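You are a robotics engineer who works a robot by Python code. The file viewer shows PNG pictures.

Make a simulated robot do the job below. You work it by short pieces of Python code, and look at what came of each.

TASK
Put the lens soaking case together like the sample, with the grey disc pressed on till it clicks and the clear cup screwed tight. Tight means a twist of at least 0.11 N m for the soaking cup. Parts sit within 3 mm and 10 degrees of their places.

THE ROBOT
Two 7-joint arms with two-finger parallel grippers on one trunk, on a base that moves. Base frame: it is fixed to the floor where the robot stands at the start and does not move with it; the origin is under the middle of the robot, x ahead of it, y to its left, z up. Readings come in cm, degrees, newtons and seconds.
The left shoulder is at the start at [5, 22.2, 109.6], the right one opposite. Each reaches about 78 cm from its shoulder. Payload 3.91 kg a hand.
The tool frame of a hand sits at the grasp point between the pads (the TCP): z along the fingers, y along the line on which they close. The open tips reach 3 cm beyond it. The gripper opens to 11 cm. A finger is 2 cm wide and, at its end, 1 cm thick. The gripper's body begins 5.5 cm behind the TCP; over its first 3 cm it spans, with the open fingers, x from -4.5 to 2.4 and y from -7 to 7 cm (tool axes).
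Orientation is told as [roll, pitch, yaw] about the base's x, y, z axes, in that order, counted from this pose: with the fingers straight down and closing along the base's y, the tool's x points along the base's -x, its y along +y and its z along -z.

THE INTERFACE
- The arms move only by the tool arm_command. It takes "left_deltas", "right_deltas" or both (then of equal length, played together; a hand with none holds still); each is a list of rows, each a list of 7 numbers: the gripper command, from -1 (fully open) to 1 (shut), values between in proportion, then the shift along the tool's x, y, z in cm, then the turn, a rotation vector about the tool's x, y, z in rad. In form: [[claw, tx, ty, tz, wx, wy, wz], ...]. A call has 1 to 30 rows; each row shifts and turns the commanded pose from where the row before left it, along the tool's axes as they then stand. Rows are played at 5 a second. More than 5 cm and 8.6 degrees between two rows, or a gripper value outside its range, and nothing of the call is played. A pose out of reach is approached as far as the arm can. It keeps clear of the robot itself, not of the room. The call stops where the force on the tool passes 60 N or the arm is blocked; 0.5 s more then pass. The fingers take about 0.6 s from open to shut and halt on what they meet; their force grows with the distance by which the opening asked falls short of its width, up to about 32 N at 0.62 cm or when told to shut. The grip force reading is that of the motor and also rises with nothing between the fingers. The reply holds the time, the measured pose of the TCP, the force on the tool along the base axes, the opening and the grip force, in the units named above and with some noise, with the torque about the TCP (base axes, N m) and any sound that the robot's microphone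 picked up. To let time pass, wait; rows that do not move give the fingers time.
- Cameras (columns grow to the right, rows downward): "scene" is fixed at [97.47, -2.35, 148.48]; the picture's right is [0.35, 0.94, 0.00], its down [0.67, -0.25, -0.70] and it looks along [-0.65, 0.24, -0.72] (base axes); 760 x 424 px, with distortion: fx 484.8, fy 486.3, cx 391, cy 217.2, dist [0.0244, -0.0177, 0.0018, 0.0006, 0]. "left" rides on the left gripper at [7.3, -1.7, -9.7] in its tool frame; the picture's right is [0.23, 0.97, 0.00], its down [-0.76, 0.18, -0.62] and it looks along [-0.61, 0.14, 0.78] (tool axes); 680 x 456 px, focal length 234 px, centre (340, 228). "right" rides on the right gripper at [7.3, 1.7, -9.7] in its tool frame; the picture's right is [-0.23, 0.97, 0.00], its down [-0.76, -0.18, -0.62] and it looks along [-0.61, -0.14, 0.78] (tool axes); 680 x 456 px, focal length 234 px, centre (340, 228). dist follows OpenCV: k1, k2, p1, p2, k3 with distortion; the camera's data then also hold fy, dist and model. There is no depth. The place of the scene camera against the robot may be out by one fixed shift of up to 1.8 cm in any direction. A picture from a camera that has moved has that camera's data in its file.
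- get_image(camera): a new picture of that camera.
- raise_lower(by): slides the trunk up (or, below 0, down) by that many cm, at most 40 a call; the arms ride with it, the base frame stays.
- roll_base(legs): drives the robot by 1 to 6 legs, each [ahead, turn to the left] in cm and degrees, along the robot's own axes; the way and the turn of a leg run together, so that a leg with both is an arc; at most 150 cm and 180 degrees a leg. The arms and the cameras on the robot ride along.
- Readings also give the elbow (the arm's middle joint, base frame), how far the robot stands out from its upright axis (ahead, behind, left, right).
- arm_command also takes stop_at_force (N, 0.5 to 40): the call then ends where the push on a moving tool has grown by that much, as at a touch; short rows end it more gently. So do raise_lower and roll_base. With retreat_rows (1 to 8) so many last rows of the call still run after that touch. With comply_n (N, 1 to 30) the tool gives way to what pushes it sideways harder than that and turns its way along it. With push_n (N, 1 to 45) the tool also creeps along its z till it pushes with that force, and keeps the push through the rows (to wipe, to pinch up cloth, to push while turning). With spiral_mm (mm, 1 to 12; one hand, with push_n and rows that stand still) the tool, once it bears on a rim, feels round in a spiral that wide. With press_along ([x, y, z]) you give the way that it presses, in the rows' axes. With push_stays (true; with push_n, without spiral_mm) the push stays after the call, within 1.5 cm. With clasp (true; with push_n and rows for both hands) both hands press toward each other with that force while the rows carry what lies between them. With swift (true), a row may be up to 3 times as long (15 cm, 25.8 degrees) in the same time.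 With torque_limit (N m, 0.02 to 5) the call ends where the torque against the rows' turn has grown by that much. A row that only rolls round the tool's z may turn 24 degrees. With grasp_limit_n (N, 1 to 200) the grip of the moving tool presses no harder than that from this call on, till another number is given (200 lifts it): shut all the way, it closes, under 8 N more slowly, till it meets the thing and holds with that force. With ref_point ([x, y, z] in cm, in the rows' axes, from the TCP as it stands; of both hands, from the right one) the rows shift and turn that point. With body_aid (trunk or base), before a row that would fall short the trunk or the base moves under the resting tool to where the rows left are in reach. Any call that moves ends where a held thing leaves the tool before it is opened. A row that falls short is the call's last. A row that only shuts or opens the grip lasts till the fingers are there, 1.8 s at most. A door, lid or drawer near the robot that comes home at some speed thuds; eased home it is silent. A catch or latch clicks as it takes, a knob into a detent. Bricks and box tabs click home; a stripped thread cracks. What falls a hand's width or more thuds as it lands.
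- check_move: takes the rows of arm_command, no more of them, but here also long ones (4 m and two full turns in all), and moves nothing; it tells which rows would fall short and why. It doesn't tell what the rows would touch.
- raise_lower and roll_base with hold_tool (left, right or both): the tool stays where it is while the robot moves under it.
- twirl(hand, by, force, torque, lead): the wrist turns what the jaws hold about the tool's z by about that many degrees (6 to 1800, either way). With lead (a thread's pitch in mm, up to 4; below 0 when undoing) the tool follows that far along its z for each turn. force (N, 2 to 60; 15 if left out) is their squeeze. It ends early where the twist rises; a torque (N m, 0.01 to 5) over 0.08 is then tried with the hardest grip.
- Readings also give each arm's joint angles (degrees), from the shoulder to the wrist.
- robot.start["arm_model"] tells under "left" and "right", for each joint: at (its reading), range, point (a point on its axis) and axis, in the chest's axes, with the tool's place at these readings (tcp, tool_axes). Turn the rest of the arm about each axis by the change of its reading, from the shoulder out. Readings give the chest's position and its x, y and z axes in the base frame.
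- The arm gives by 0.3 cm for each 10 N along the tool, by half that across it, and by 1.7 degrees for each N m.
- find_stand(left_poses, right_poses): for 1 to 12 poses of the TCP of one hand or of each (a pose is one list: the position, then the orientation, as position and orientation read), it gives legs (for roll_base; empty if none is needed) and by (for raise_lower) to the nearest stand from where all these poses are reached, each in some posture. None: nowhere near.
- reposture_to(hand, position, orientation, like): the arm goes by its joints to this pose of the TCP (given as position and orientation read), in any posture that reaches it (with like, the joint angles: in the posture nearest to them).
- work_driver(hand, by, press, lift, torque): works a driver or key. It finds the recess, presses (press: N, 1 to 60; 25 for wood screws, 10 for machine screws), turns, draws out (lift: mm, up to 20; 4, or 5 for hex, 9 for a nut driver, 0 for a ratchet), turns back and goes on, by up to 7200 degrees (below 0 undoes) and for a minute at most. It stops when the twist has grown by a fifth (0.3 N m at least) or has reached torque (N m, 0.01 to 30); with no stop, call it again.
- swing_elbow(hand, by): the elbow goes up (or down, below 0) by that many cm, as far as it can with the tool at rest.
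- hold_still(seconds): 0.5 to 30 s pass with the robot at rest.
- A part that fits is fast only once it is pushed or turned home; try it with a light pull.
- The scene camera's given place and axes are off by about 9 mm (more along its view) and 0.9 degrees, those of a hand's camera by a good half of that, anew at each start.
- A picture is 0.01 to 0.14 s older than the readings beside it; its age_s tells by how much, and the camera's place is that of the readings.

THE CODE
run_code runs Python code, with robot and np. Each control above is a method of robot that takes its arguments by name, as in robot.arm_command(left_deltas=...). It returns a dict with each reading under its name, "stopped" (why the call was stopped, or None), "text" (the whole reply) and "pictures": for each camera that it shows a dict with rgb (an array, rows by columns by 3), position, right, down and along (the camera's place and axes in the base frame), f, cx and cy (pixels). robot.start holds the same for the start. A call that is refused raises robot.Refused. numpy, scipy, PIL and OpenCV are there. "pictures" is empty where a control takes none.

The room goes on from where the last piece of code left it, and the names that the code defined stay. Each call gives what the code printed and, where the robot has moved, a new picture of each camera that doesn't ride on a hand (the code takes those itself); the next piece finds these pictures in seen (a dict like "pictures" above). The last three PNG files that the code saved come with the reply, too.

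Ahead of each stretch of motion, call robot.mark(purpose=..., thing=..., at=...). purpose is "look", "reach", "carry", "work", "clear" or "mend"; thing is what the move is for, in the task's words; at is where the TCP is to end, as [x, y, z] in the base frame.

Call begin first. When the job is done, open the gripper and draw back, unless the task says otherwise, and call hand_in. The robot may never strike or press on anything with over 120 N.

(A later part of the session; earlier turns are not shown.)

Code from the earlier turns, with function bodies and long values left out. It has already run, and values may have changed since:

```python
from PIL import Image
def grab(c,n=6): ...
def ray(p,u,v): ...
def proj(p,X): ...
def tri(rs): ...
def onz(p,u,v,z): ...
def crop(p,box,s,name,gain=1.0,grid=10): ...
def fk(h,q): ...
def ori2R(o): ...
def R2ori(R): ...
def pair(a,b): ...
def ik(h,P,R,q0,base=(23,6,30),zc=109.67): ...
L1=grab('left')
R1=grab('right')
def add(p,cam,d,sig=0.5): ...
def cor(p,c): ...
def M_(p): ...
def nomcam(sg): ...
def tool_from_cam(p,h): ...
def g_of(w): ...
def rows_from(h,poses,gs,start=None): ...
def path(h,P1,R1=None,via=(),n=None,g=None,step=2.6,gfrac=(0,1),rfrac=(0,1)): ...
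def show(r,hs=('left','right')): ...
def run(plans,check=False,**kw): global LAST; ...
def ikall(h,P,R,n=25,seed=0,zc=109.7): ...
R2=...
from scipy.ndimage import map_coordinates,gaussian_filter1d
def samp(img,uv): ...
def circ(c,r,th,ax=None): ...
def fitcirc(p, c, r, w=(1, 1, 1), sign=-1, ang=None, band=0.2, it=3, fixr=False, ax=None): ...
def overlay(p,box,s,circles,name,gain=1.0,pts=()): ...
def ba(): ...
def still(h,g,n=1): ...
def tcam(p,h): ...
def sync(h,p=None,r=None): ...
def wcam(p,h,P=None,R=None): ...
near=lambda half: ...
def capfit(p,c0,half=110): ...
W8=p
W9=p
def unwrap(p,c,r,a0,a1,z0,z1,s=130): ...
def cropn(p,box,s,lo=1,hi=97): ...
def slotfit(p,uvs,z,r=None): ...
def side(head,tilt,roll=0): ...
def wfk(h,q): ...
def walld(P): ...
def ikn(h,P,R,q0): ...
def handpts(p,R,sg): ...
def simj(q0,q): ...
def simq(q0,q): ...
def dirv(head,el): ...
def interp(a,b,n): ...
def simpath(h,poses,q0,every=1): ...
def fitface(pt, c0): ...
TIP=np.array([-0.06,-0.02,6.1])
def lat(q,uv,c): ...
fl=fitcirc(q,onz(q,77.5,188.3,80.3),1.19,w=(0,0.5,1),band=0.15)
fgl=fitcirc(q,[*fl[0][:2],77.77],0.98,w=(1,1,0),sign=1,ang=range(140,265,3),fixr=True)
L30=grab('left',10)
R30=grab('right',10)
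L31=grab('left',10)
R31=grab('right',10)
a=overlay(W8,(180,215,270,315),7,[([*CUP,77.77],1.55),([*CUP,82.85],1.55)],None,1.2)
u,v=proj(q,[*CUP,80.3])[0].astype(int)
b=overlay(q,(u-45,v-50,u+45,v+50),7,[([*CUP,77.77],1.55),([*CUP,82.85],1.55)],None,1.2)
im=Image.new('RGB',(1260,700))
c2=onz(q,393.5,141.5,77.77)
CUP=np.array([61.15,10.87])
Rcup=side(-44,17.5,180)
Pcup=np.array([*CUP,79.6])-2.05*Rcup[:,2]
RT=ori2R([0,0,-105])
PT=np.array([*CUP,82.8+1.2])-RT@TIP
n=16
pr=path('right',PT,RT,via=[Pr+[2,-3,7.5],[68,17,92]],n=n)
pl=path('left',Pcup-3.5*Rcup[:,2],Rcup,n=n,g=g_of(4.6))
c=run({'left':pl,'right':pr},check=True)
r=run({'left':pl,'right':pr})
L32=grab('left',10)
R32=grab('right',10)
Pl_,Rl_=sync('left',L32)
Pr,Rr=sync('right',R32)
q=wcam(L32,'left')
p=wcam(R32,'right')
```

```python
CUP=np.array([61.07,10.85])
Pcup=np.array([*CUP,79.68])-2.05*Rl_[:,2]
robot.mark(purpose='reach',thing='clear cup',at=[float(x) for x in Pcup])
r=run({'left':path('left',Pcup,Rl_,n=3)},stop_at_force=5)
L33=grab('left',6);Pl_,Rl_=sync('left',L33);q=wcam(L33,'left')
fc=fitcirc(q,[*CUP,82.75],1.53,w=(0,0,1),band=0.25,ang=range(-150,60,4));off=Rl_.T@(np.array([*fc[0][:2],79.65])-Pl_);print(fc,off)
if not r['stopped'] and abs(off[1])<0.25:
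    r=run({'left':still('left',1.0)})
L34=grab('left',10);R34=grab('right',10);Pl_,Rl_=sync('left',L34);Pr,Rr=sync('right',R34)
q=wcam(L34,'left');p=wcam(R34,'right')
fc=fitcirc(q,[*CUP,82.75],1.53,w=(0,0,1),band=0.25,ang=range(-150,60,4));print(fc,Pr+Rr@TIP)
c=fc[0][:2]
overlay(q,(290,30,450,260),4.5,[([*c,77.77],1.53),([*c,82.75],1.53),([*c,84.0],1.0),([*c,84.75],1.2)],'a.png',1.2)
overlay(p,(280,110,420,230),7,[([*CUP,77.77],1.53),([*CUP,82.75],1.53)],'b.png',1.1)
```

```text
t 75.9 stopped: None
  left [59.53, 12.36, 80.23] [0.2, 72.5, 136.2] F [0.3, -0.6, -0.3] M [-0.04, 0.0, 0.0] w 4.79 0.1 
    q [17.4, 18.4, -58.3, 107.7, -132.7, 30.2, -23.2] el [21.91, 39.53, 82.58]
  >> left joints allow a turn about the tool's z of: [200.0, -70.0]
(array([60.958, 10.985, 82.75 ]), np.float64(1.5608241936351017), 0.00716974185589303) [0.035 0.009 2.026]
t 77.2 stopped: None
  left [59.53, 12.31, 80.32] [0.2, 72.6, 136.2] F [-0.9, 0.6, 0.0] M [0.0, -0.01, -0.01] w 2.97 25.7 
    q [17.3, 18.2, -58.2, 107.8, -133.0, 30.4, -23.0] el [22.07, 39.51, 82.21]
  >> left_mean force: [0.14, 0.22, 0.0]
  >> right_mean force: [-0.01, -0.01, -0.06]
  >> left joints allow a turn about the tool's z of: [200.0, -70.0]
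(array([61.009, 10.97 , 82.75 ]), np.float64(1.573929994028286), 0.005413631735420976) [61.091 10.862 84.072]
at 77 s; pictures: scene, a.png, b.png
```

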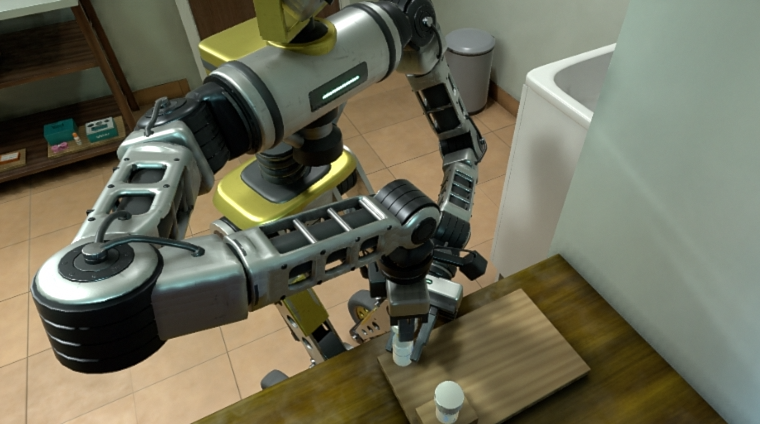

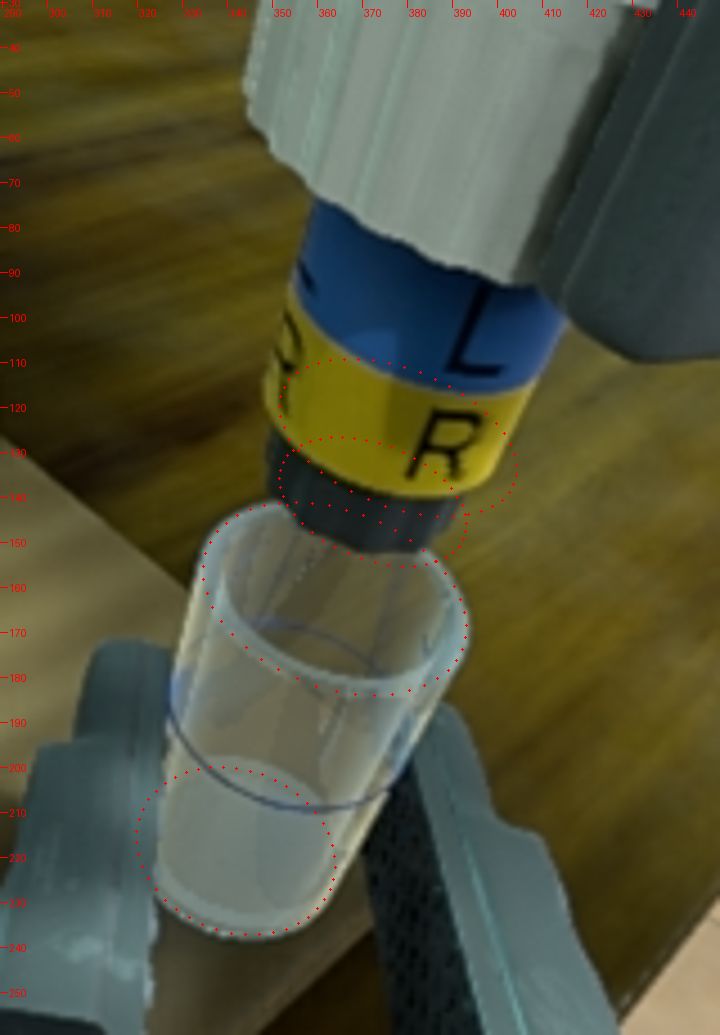

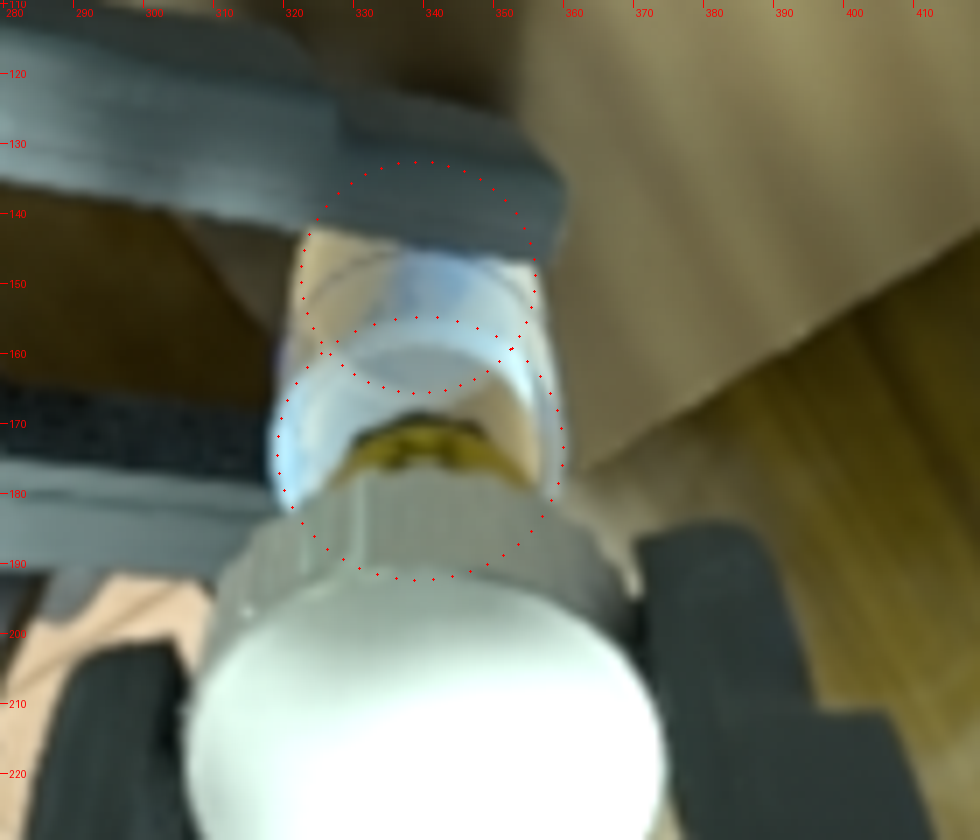

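```python
d=np.array([-0.10,-0.045,0])
R1_=ori2R([0.1,-0.15,-104.7]);T0=Pr+Rr@TIP+d
robot.mark(purpose='carry',thing='cap with baskets into the clear cup',at=[float(T0[0]),float(T0[1]),85.6])
po=[(np.array([T0[0],T0[1],z-6.1])-R1_@TIP,R1_) for z in [89.7,89.1,88.5,88.0,87.4,86.8,86.4]]
r=run({'right':(po,[1.0]*len(po))},stop_at_force=3)
L35=grab('left',10);R35=grab('right',10);Pl_,Rl_=sync('left',L35);Pr,Rr=sync('right',R35)
q['rgb']=L35['rgb'];p=wcam(R35,'right');print(r['left_wrist_force'])
overlay(q,(290,90,450,260),6,[([*c,77.77],1.55),([*c,Pr[2]-3.25],1.89),([*c,Pr[2]-1.65],1.89)],'a.png',1.2)
overlay(p,(280,140,420,260),7,[([*(Pr+Rr@TIP)[:2],81.0],1.55),([*(Pr+Rr@TIP)[:2],82.75],1.55)],'b.png',1.1)
crop(grab('scene'),(340,200,500,400),5,'c.png',1.3)
```

```text
t 79.1 stopped: None
  right [61.06, 10.78, 86.47] [0.2, 0.1, -105.1] F [-0.5, 0.9, 0.6] M [0.01, 0.0, 0.02] w 3.63 32.1 
    q [102.3, 42.4, -112.5, 124.0, -90.5, 73.3, 34.3] el [67.96, -15.88, 113.98]
  >> right joints allow a turn about the tool's z of: [140.0, -200.0]
[-0.1, -1.2, -0.9]
at 79 s; pictures: scene, a.png, b.png, c.png
```

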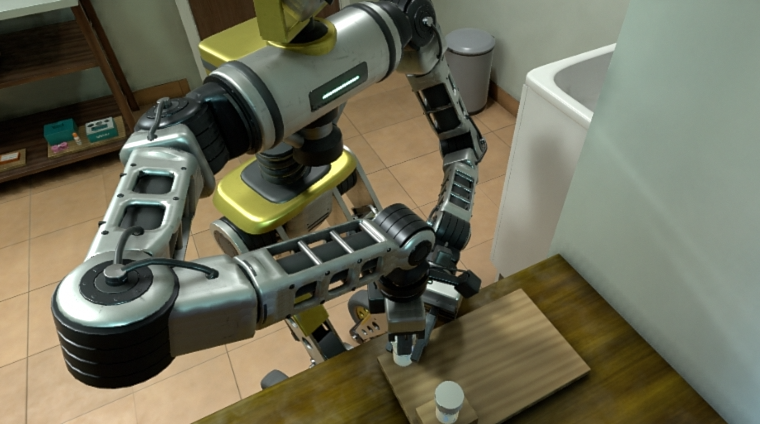

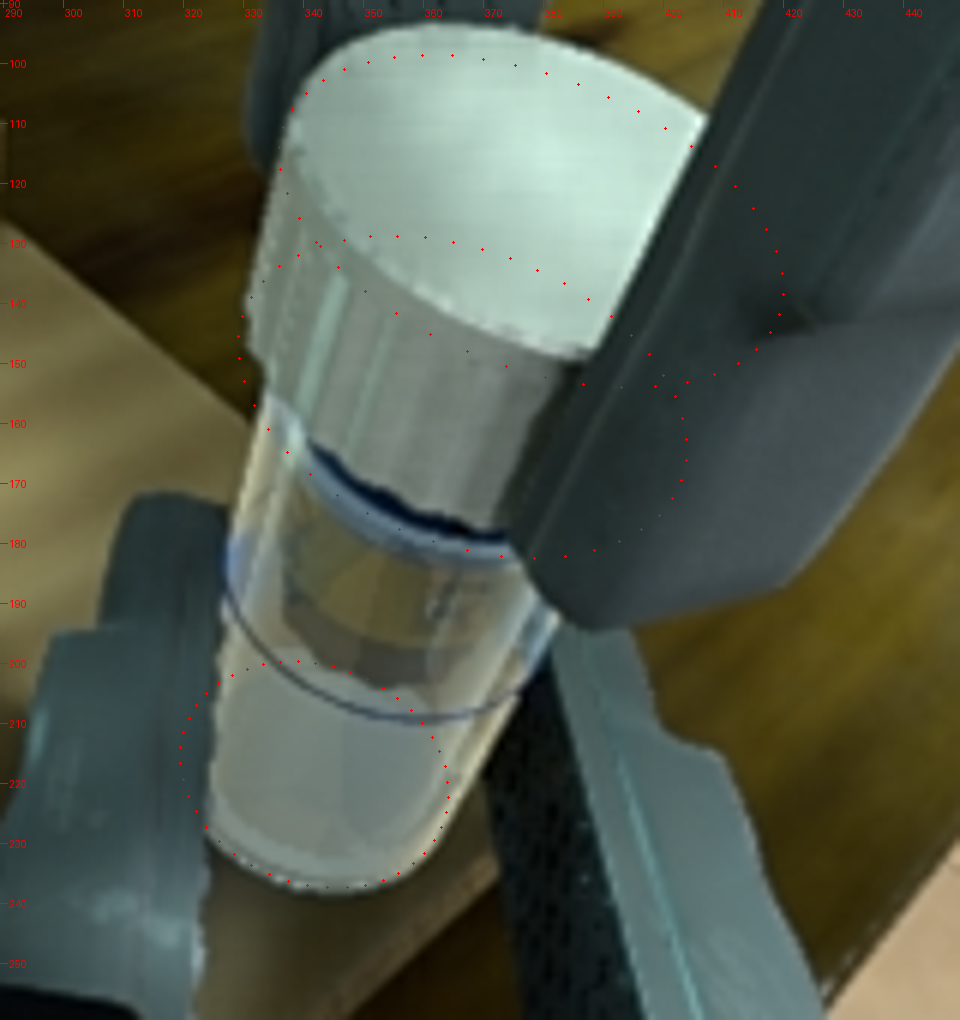

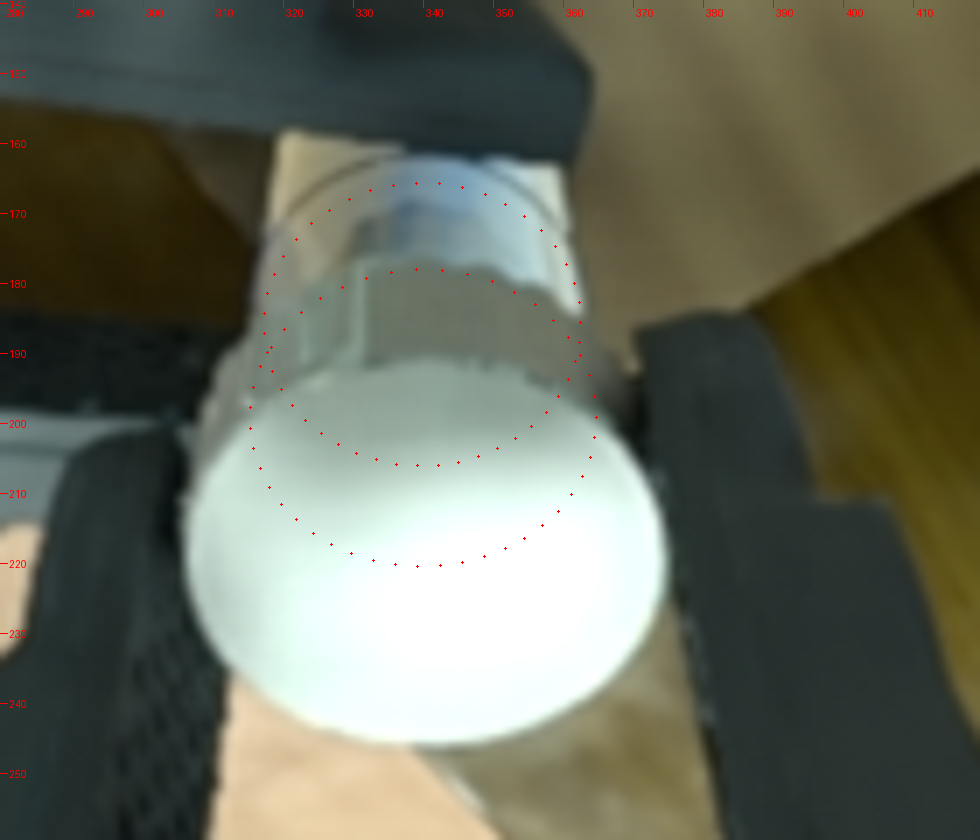

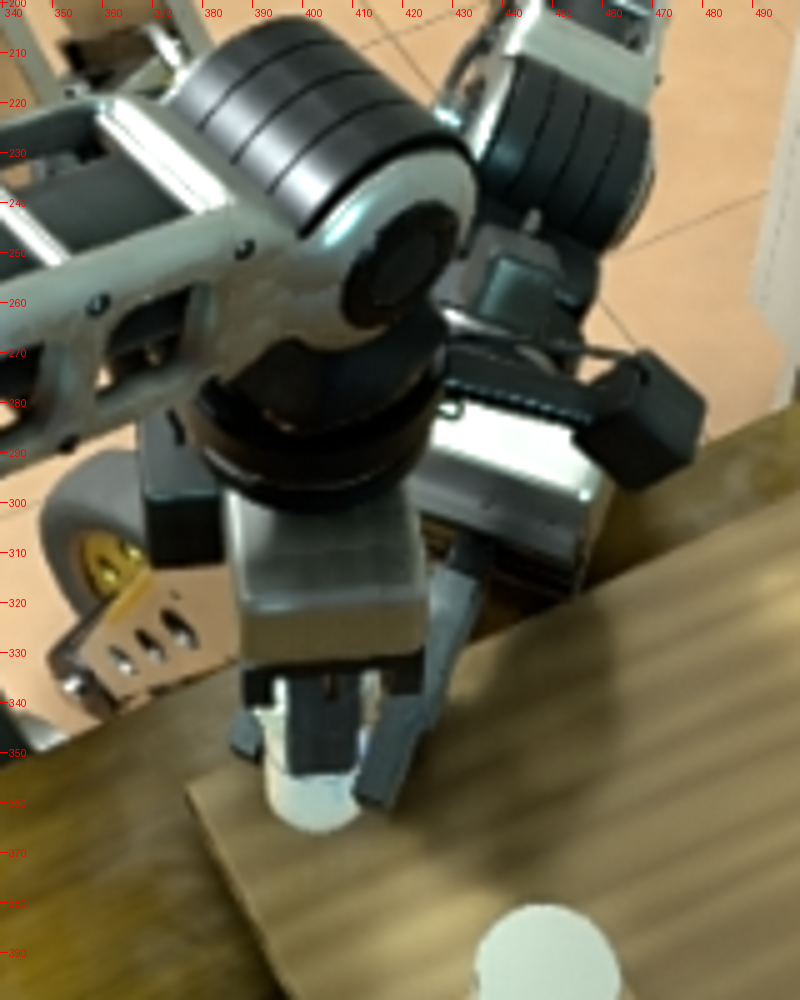

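```python
d=-0.06*Rr[:,1]
po=[(Pr+d+[0,0,-z],Rr) for z in np.arange(0.2,1.45,0.2)]
r=run({'right':(po,[1.0]*len(po))},stop_at_force=3)
show(r,['left'])
def look(tag=None):
    global Pl_,Rl_,Pr,Rr,Lx,Rx
    Lx=grab('left',8);Rx=grab('right',8);Pl_,Rl_=sync('left',Lx);Pr,Rr=sync('right',Rx)
    q['rgb']=Lx['rgb'];p=wcam(Rx,'right')
    overlay(q,(290,90,450,260),6,[([*c,77.77],1.55),([*c,82.75],1.89),([*c,81.85],1.89)],'a.png',1.2)
    overlay(p,(280,140,420,260),7,[([*(Pr+Rr@[0,0,4])[:2],80.45],1.55)],'b.png',1.1)
look()
```

```text
t 81.3 stopped: stopped in row 7 (right hand): the force on the tool changed by as much as was asked; the commanded pose now lies on the row's line, as far along as the tool got
  right [60.99, 10.92, 85.18] [0.0, -0.1, -105.1] F [0.6, -0.3, 0.1] M [-0.02, 0.07, 0.02] w 3.63 31.8 
    q [101.3, 41.6, -114.2, 123.2, -91.8, 71.6, 34.5] el [68.25, -15.35, 113.5]
  >> right joints allow a turn about the tool's z of: [130.0, -200.0]
  >> stopped in row 7 (right hand): the force on the tool changed by as much as was asked; the commanded pose now lies on the row's line, as far along as the tool got
t 81.3 stopped: stopped in row 7 (right hand): the force on the tool changed by as much as was asked; the commanded pose now lies on the row's line, as far along as the tool got
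  left [59.51, 12.39, 80.27] [0.0, 72.6, 136.2] F [0.4, 0.1, 0.5] M [0.0, -0.01, -0.01] w 2.97 25.7 
    q [17.3, 18.4, -58.2, 107.8, -132.8, 30.1, -23.2] el [21.85, 39.68, 82.57]
  >> right joints allow a turn about the tool's z of: [130.0, -200.0]
  >> stopped in row 7 (right hand): the force on the tool changed by as much as was asked; the commanded pose now lies on the row's line, as far along as the tool got
at 81 s; pictures: scene, a.png, b.png
```

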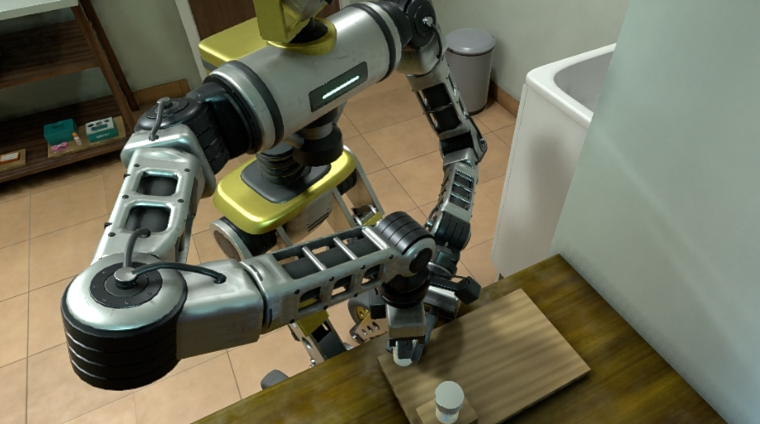

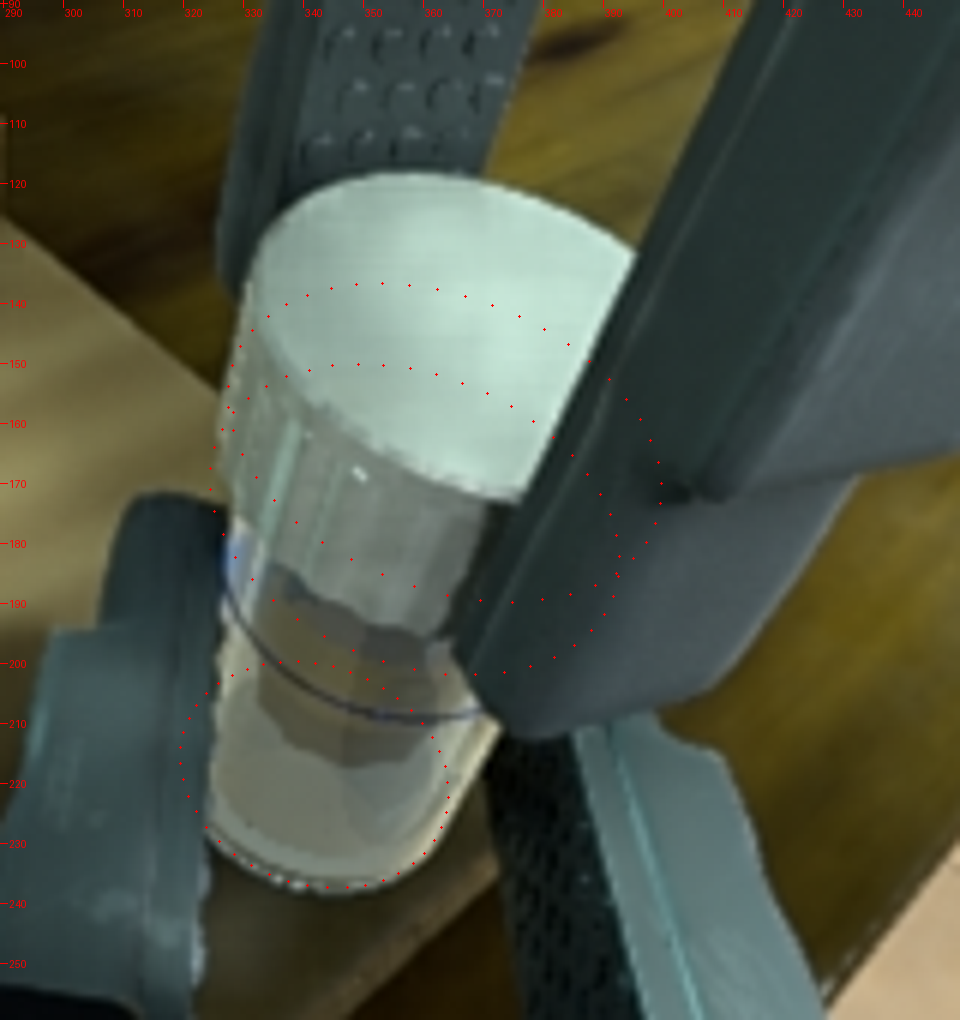

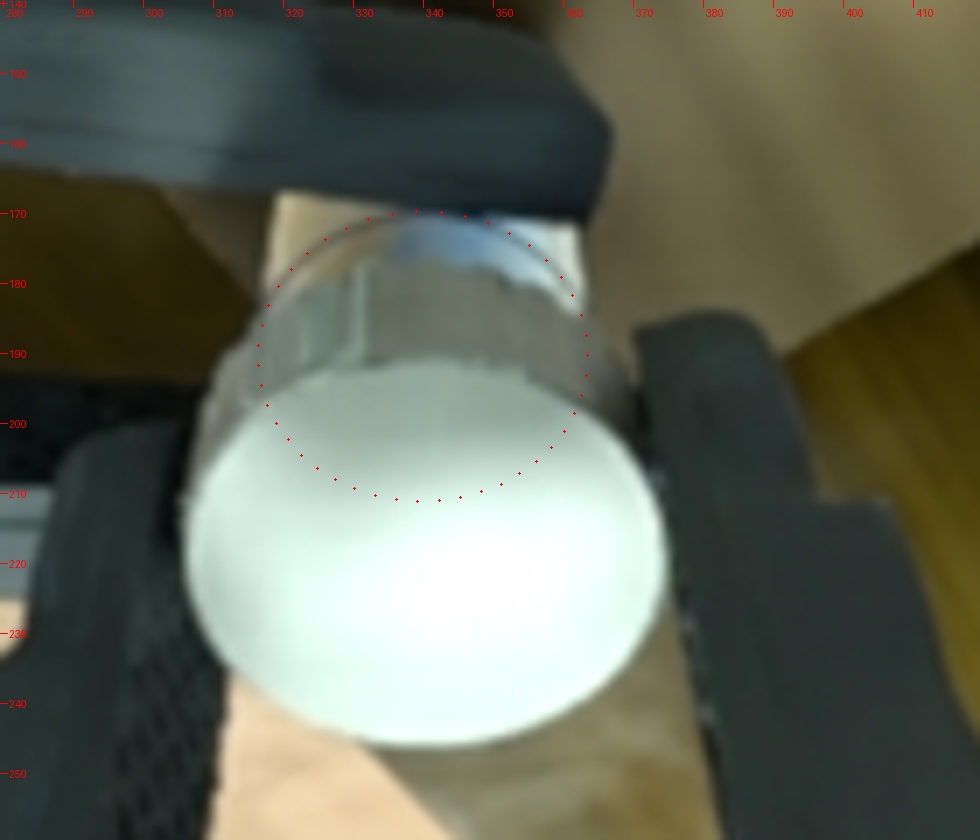

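```python
robot.mark(purpose='work',thing='screw the clear cup and cap tight',at=[float(Pr[0]),float(Pr[1]),85.0])
rows=[[1.0,0,0,0,0,0,0]]*2+[[1.0,0,0,0,0,0,float(np.radians(12))]]*10
print(robot.check_move(right_deltas=rows)['text'])
r=robot.arm_command(right_deltas=rows,push_n=4,torque_limit=0.14,ref_point=[-0.07,-0.02,0]);LAST=r
show(r);look()
```

```text
every row is in reach
t 84.1 stopped: None
  left [59.56, 12.33, 80.2] [0.1, 72.5, 136.1] F [0.6, -2.4, 0.1] M [0.07, 0.02, -0.03] w 2.97 24.8 
    q [17.4, 18.2, -58.3, 107.7, -132.8, 30.3, -23.1] el [21.78, 39.49, 82.59]
  right [60.92, 10.84, 85.1] [-0.3, -0.2, 135.1] F [-1.2, 2.5, 4.7] M [0.04, -0.01, 0.02] w 3.63 31.7 
    q [96.0, 43.5, -108.5, 123.6, -94.5, 75.3, 154.2] el [68.48, -16.28, 111.31]
  >> right joints allow a turn about the tool's z of: [20.0, -320.0]
at 84 s; pictures: scene, a.png, b.png
```

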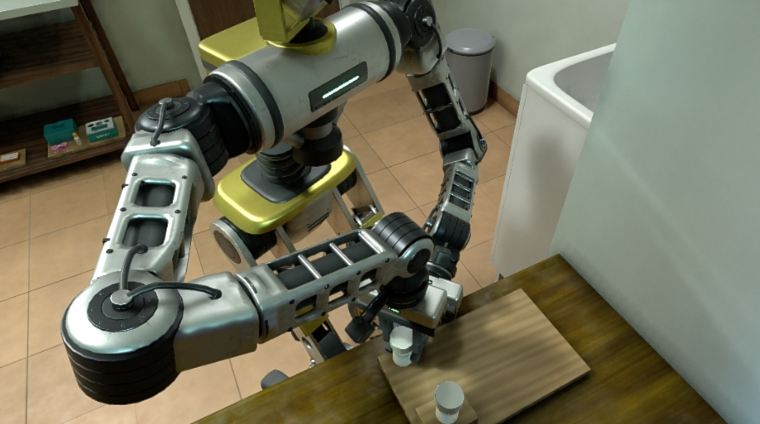

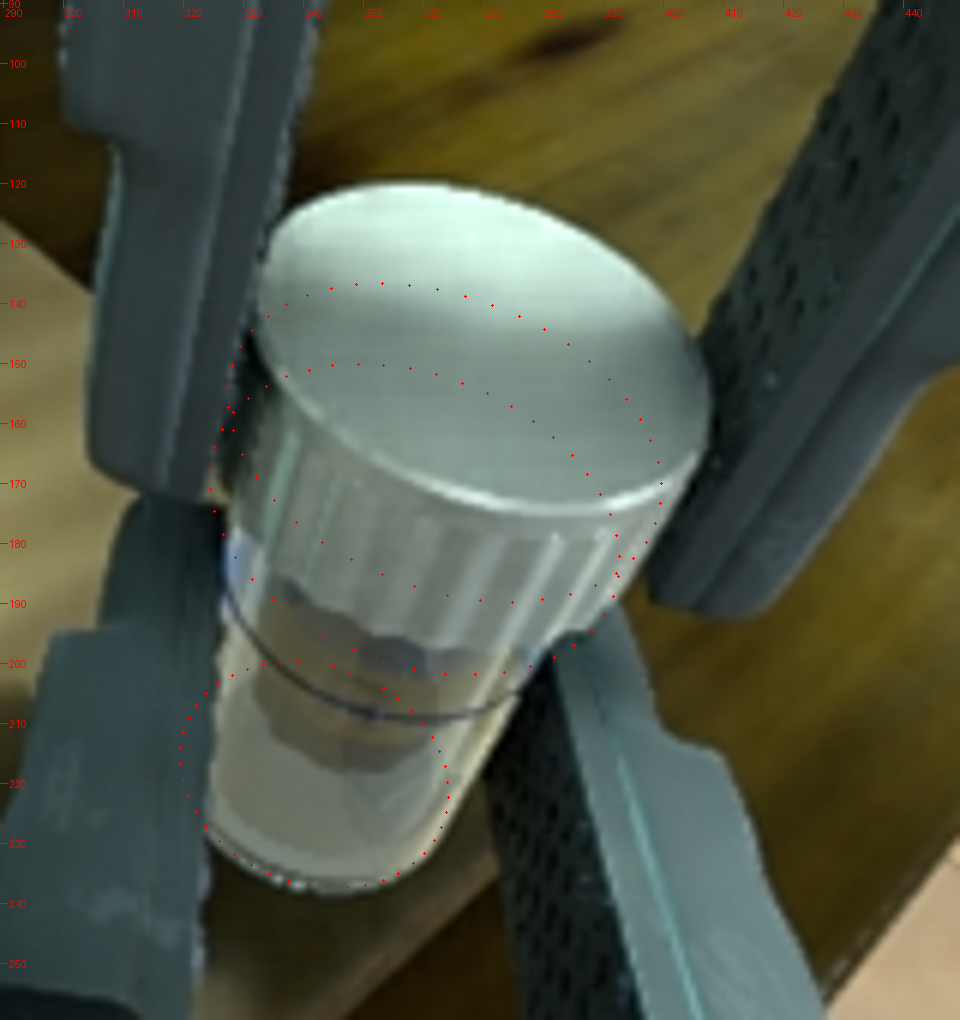

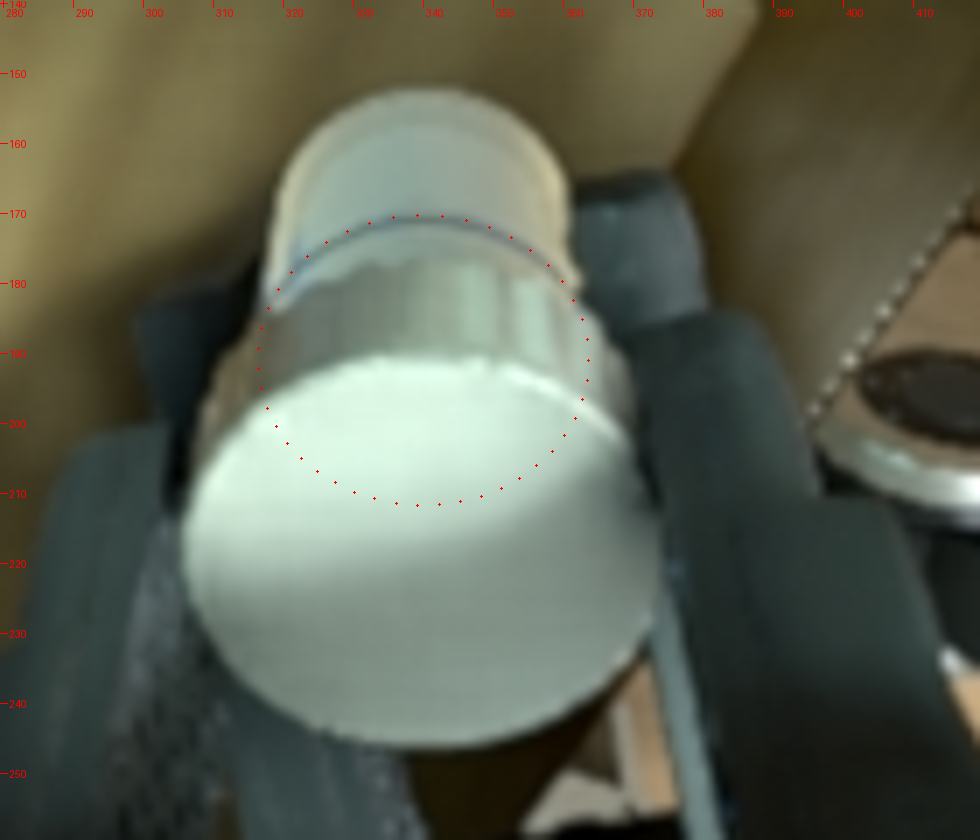

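```python
def captop():
    best=[]
    f=fitcirc(q,[*c,CT],1.86,band=0.45,ang=range(-130,40,3),fixr=True)
    o=q['position'];u=(c-o[:2]);dist=np.linalg.norm(u);u=u/dist
    return o[2]+(CT-o[2])*dist/((f[0][:2]-o[:2])@u),f
CT=83.6;print(captop())
r=robot.twirl(hand='right',by=810,force=20,torque=0.17,lead=1.0);LAST=r
show(r);look();CT=83.25;print(captop())
```

```text
(np.float64(83.79326856947507), (array([61.179, 10.737, 83.6  ]), 1.86, 0.008986921966217642))
t 110.6 stopped: the twist at the wrist rose to the torque asked for
  left [59.61, 12.43, 80.21] [0.1, 72.5, 136.3] F [0.3, 0.5, 0.3] M [-0.03, 0.04, 0.04] w 2.97 24.9 
    q [17.3, 18.3, -58.2, 107.7, -132.8, 30.2, -23.1] el [21.83, 39.48, 82.55]
  right [60.96, 10.95, 84.87] [0.0, -0.6, -36.2] F [-0.2, -0.2, -1.0] M [0.0, -0.05, 0.01] w 5.58 0.1 
    q [79.0, 44.6, -89.9, 123.2, -101.1, 88.4, -35.7] el [68.19, -16.96, 105.12]
  >> left_mean force: [0.09, -0.35, -0.25]
  >> right_mean force: [0.08, 0.14, -0.12]
  >> fingers rolled: 409.0
  >> strokes: 5
(np.float64(83.4599576136346), (array([61.178, 10.725, 83.25 ]), 1.86, 0.007393892254157652))
at 111 s; pictures: scene, a.png, b.png
```

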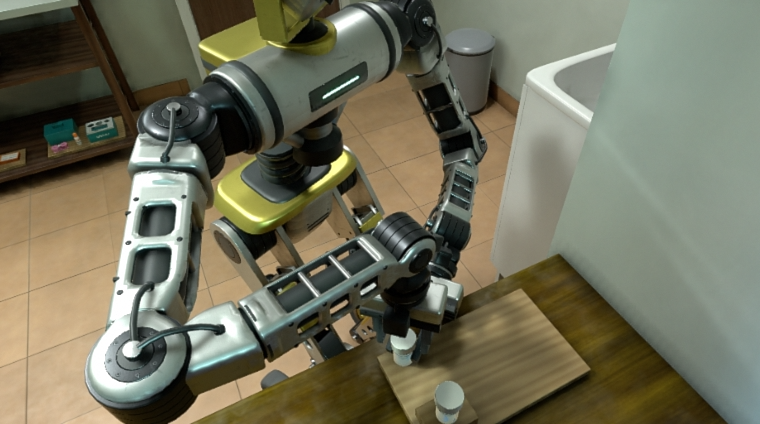

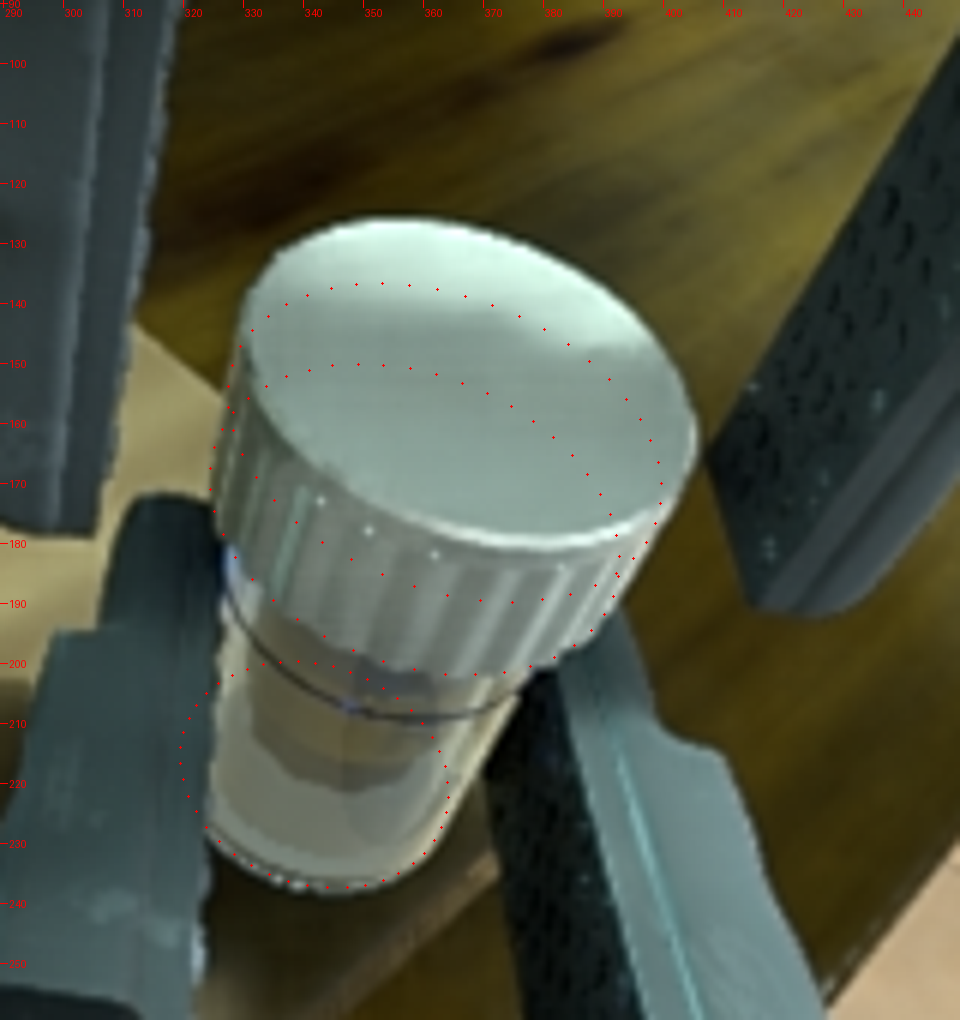

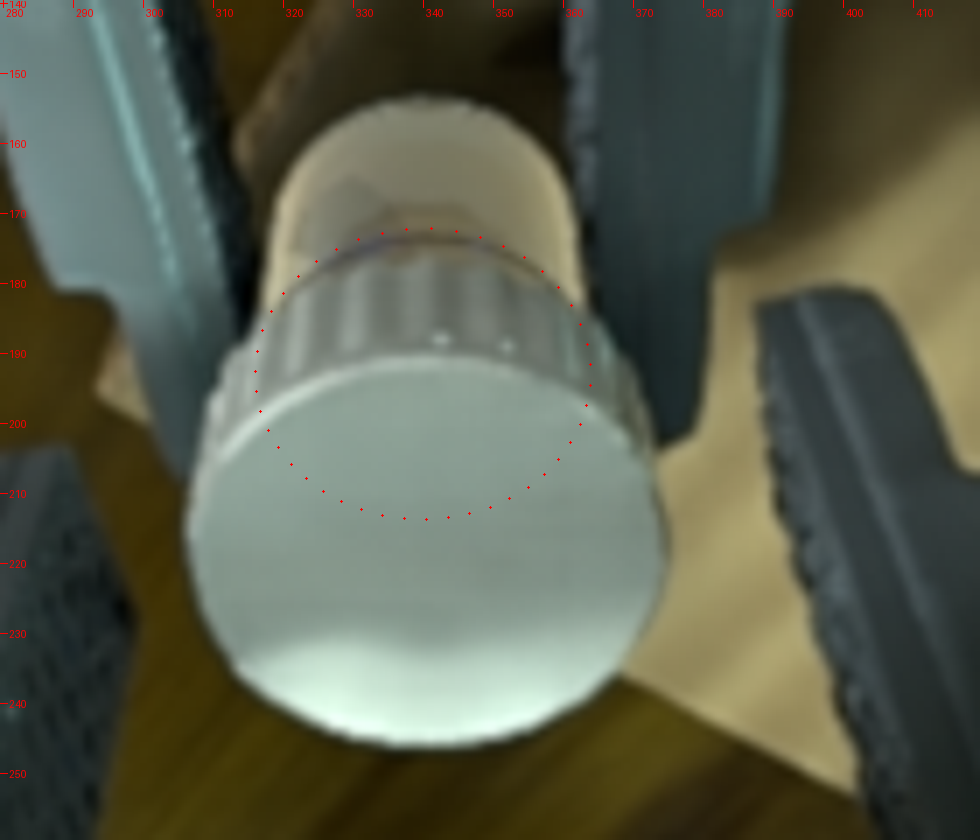

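```python
print(r['text'])
crop(Rx,(0,0,680,330),2,'a.png',1.6,50);crop(Lx,(0,0,680,330),2,'b.png',1.4,50)
crop(grab('scene'),(340,200,500,400),5,'c.png',1.8)
print(Rx['position'],Lx['position'])
# sample height from the earlier side view
for z0 in [80.1,80.3]:
    f=fitcirc(W8,[72.15,13.1,z0],1.55,w=(0,0,1),band=0.3,ang=range(90,200,3),fixr=True);print(z0,f)
print(tri([ray(W8,340.6,216.2),ray(W9,335.7,247.6),ray(cor(R2,'right'),314,261.7),ray(cor(R1,'right'),298.2,178.8),ray(cor(L1,'left'),95.7,134.5)]))
```

```text
time: 110.6
left_position: [59.61, 12.43, 80.21]
left_orientation: [0.1, 72.5, 136.3]
left_wrist_force: [0.3, 0.5, 0.3]
left_mean force: [0.09, -0.35, -0.25]
left_moment: [-0.03, 0.04, 0.04]
left_gripper_width: 2.97
left_finger_force: 24.9
left_joint angles: [17.3, 18.3, -58.2, 107.7, -132.8, 30.2, -23.1]
left_elbow: [21.83, 39.48, 82.55]
right_position: [60.96, 10.95, 84.87]
right_orientation: [0.0, -0.6, -36.2]
right_wrist_force: [-0.2, -0.2, -1.0]
right_mean force: [0.08, 0.14, -0.12]
right_moment: [0.0, -0.05, 0.01]
right_gripper_width: 5.58
right_finger_force: 0.1
right_joint angles: [79.0, 44.6, -89.9, 123.2, -101.1, 88.4, -35.7]
right_elbow: [68.19, -16.96, 105.12]
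trunk travel left (down, up): [-33.8, 14.4]
robot x, y, heading: [23.83, 6.04, 29.3]
stands out: [40.8, 29.3, 36.5, 47.5]
chest position: [23.9, 6.18, 109.64]
chest axes: [[0.8724, 0.4887, 0.0], [-0.4887, 0.8724, 0.0], [0.0, 0.0, 1.0]]
fingers rolled: 409.0
strokes: 5
stopped: the twist at the wrist rose to the torque asked for
[56.05 16.71 94.5 ] [55.52 18.59 90.06]
80.1 (array([72.088, 13.019, 80.1  ]), 1.55, 0.02092267424720684)
80.3 (array([72.045, 13.198, 80.3  ]), 1.55, 0.017086205145167233)
(array([69.085, 16.23 , 79.778]), [0.02, 0.07, 0.09, 0.07, 0.1])
at 111 s; pictures: a.png, b.png, c.png
```

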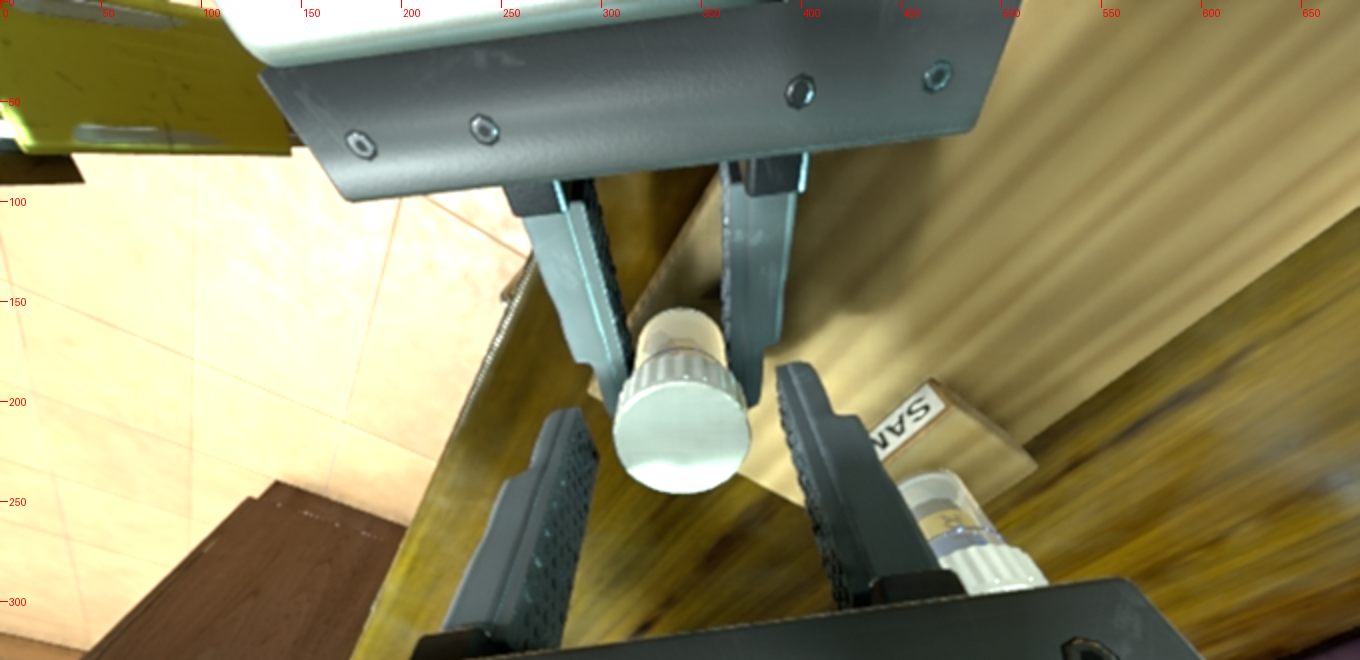

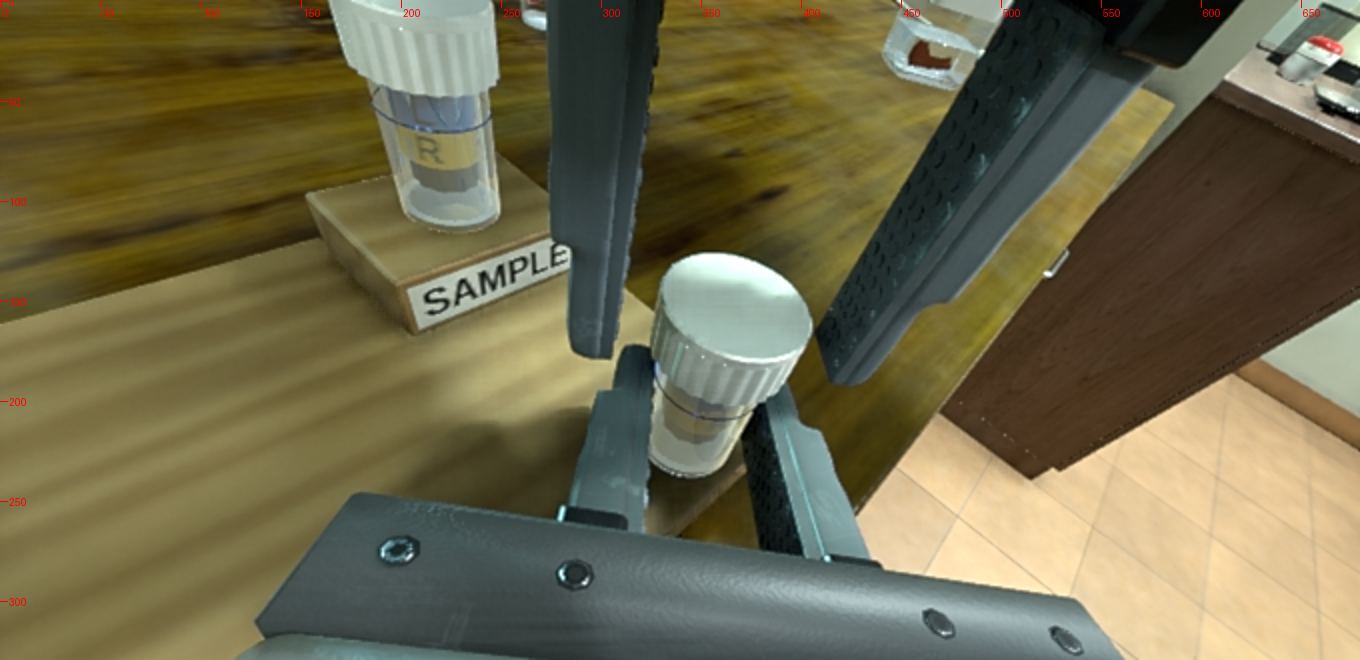

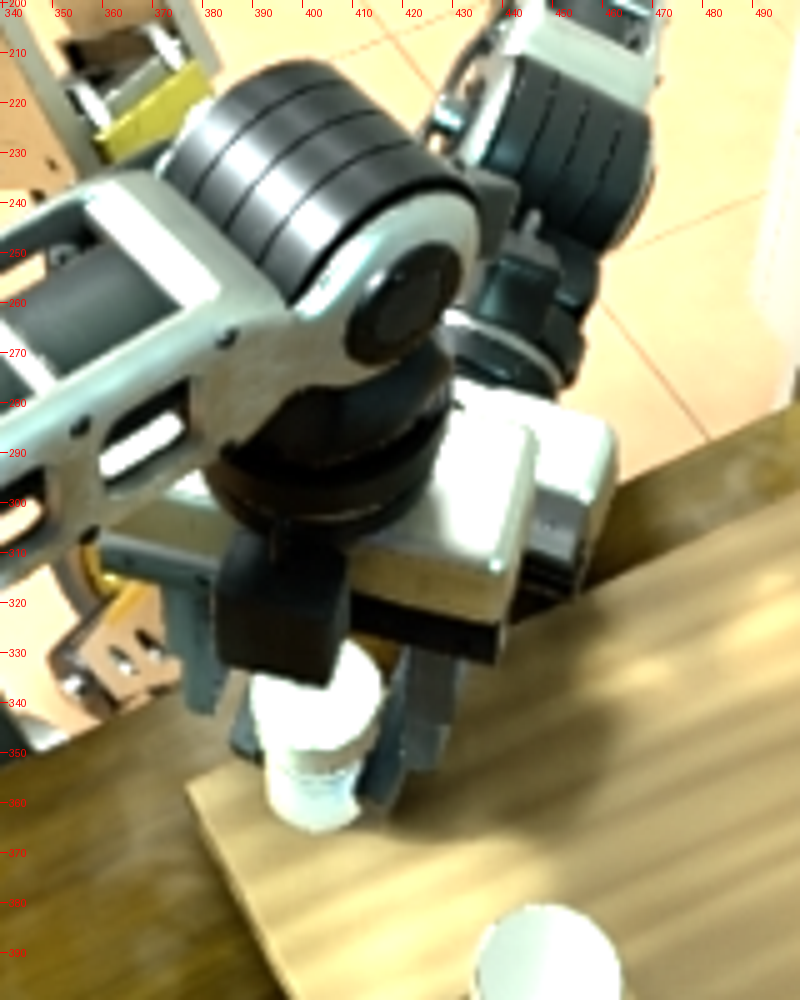

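```python
q['rgb']=grab('left',20)['rgb']
def zfit(q,c,r,z0,w,sign,ang,band=0.35,ridge=False):
    zs=np.linspace(z0-band,z0+band,71);th=np.radians(ang)
    I=np.array([(samp(q['rgb'],proj(q,circ([*c,z],r,th)))@np.array(w,float)).mean() for z in zs])
    G=gaussian_filter1d(I,2) if ridge else gaussian_filter1d(I,2,order=1)
    return round(zs[np.argmax(sign*G)],2)
fs=fitcirc(q,[72.1,13.05,79.77],1.55,w=(0,0,1),band=0.35,ang=range(90,235,3),fixr=True);print(fs)
fm=fitcirc(q,[*c,77.77],1.55,w=(0,0,1),band=0.3,ang=range(85,200,3),fixr=True);print(fm)
ims=[]
for nm,cc_,zb,az,box in [('sample',fs[0][:2],79.77,162,(160,0,270,140)),('mine',fm[0][:2],77.77,127,(310,110,420,250))]:
    an=np.arange(az-40,az+41,2)
    zl=zfit(q,cc_,1.55,zb+2.75,(1,1,0),-1,an,0.45,True);zr=zfit(q,cc_,1.89,zb+4.05,(1,1,0),1,an)
    print(nm,'line',zl-zb,'rim',zr-zb,'rim over line',zr-zl)
    ims.append(overlay(q,box,6,[([*cc_,zb],1.55),([*cc_,zl],1.55),([*cc_,zr],1.89)],None,1.3))
im=Image.new('RGB',(1320,840));im.paste(ims[0],(0,0));im.paste(ims[1],(660,0));im.save('a.png')
```

```text
(array([72.63 , 12.971, 79.77 ]), 1.55, 0.011813385117565911)
(array([60.964, 11.032, 77.77 ]), 1.55, 0.009009989804845908)
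sample line 2.9399999999999977 rim 3.969999999999999 rim over line 1.0300000000000011
mine line 3.1000000000000085 rim 4.1200000000000045 rim over line 1.019999999999996
at 111 s; pictures: a.png
```

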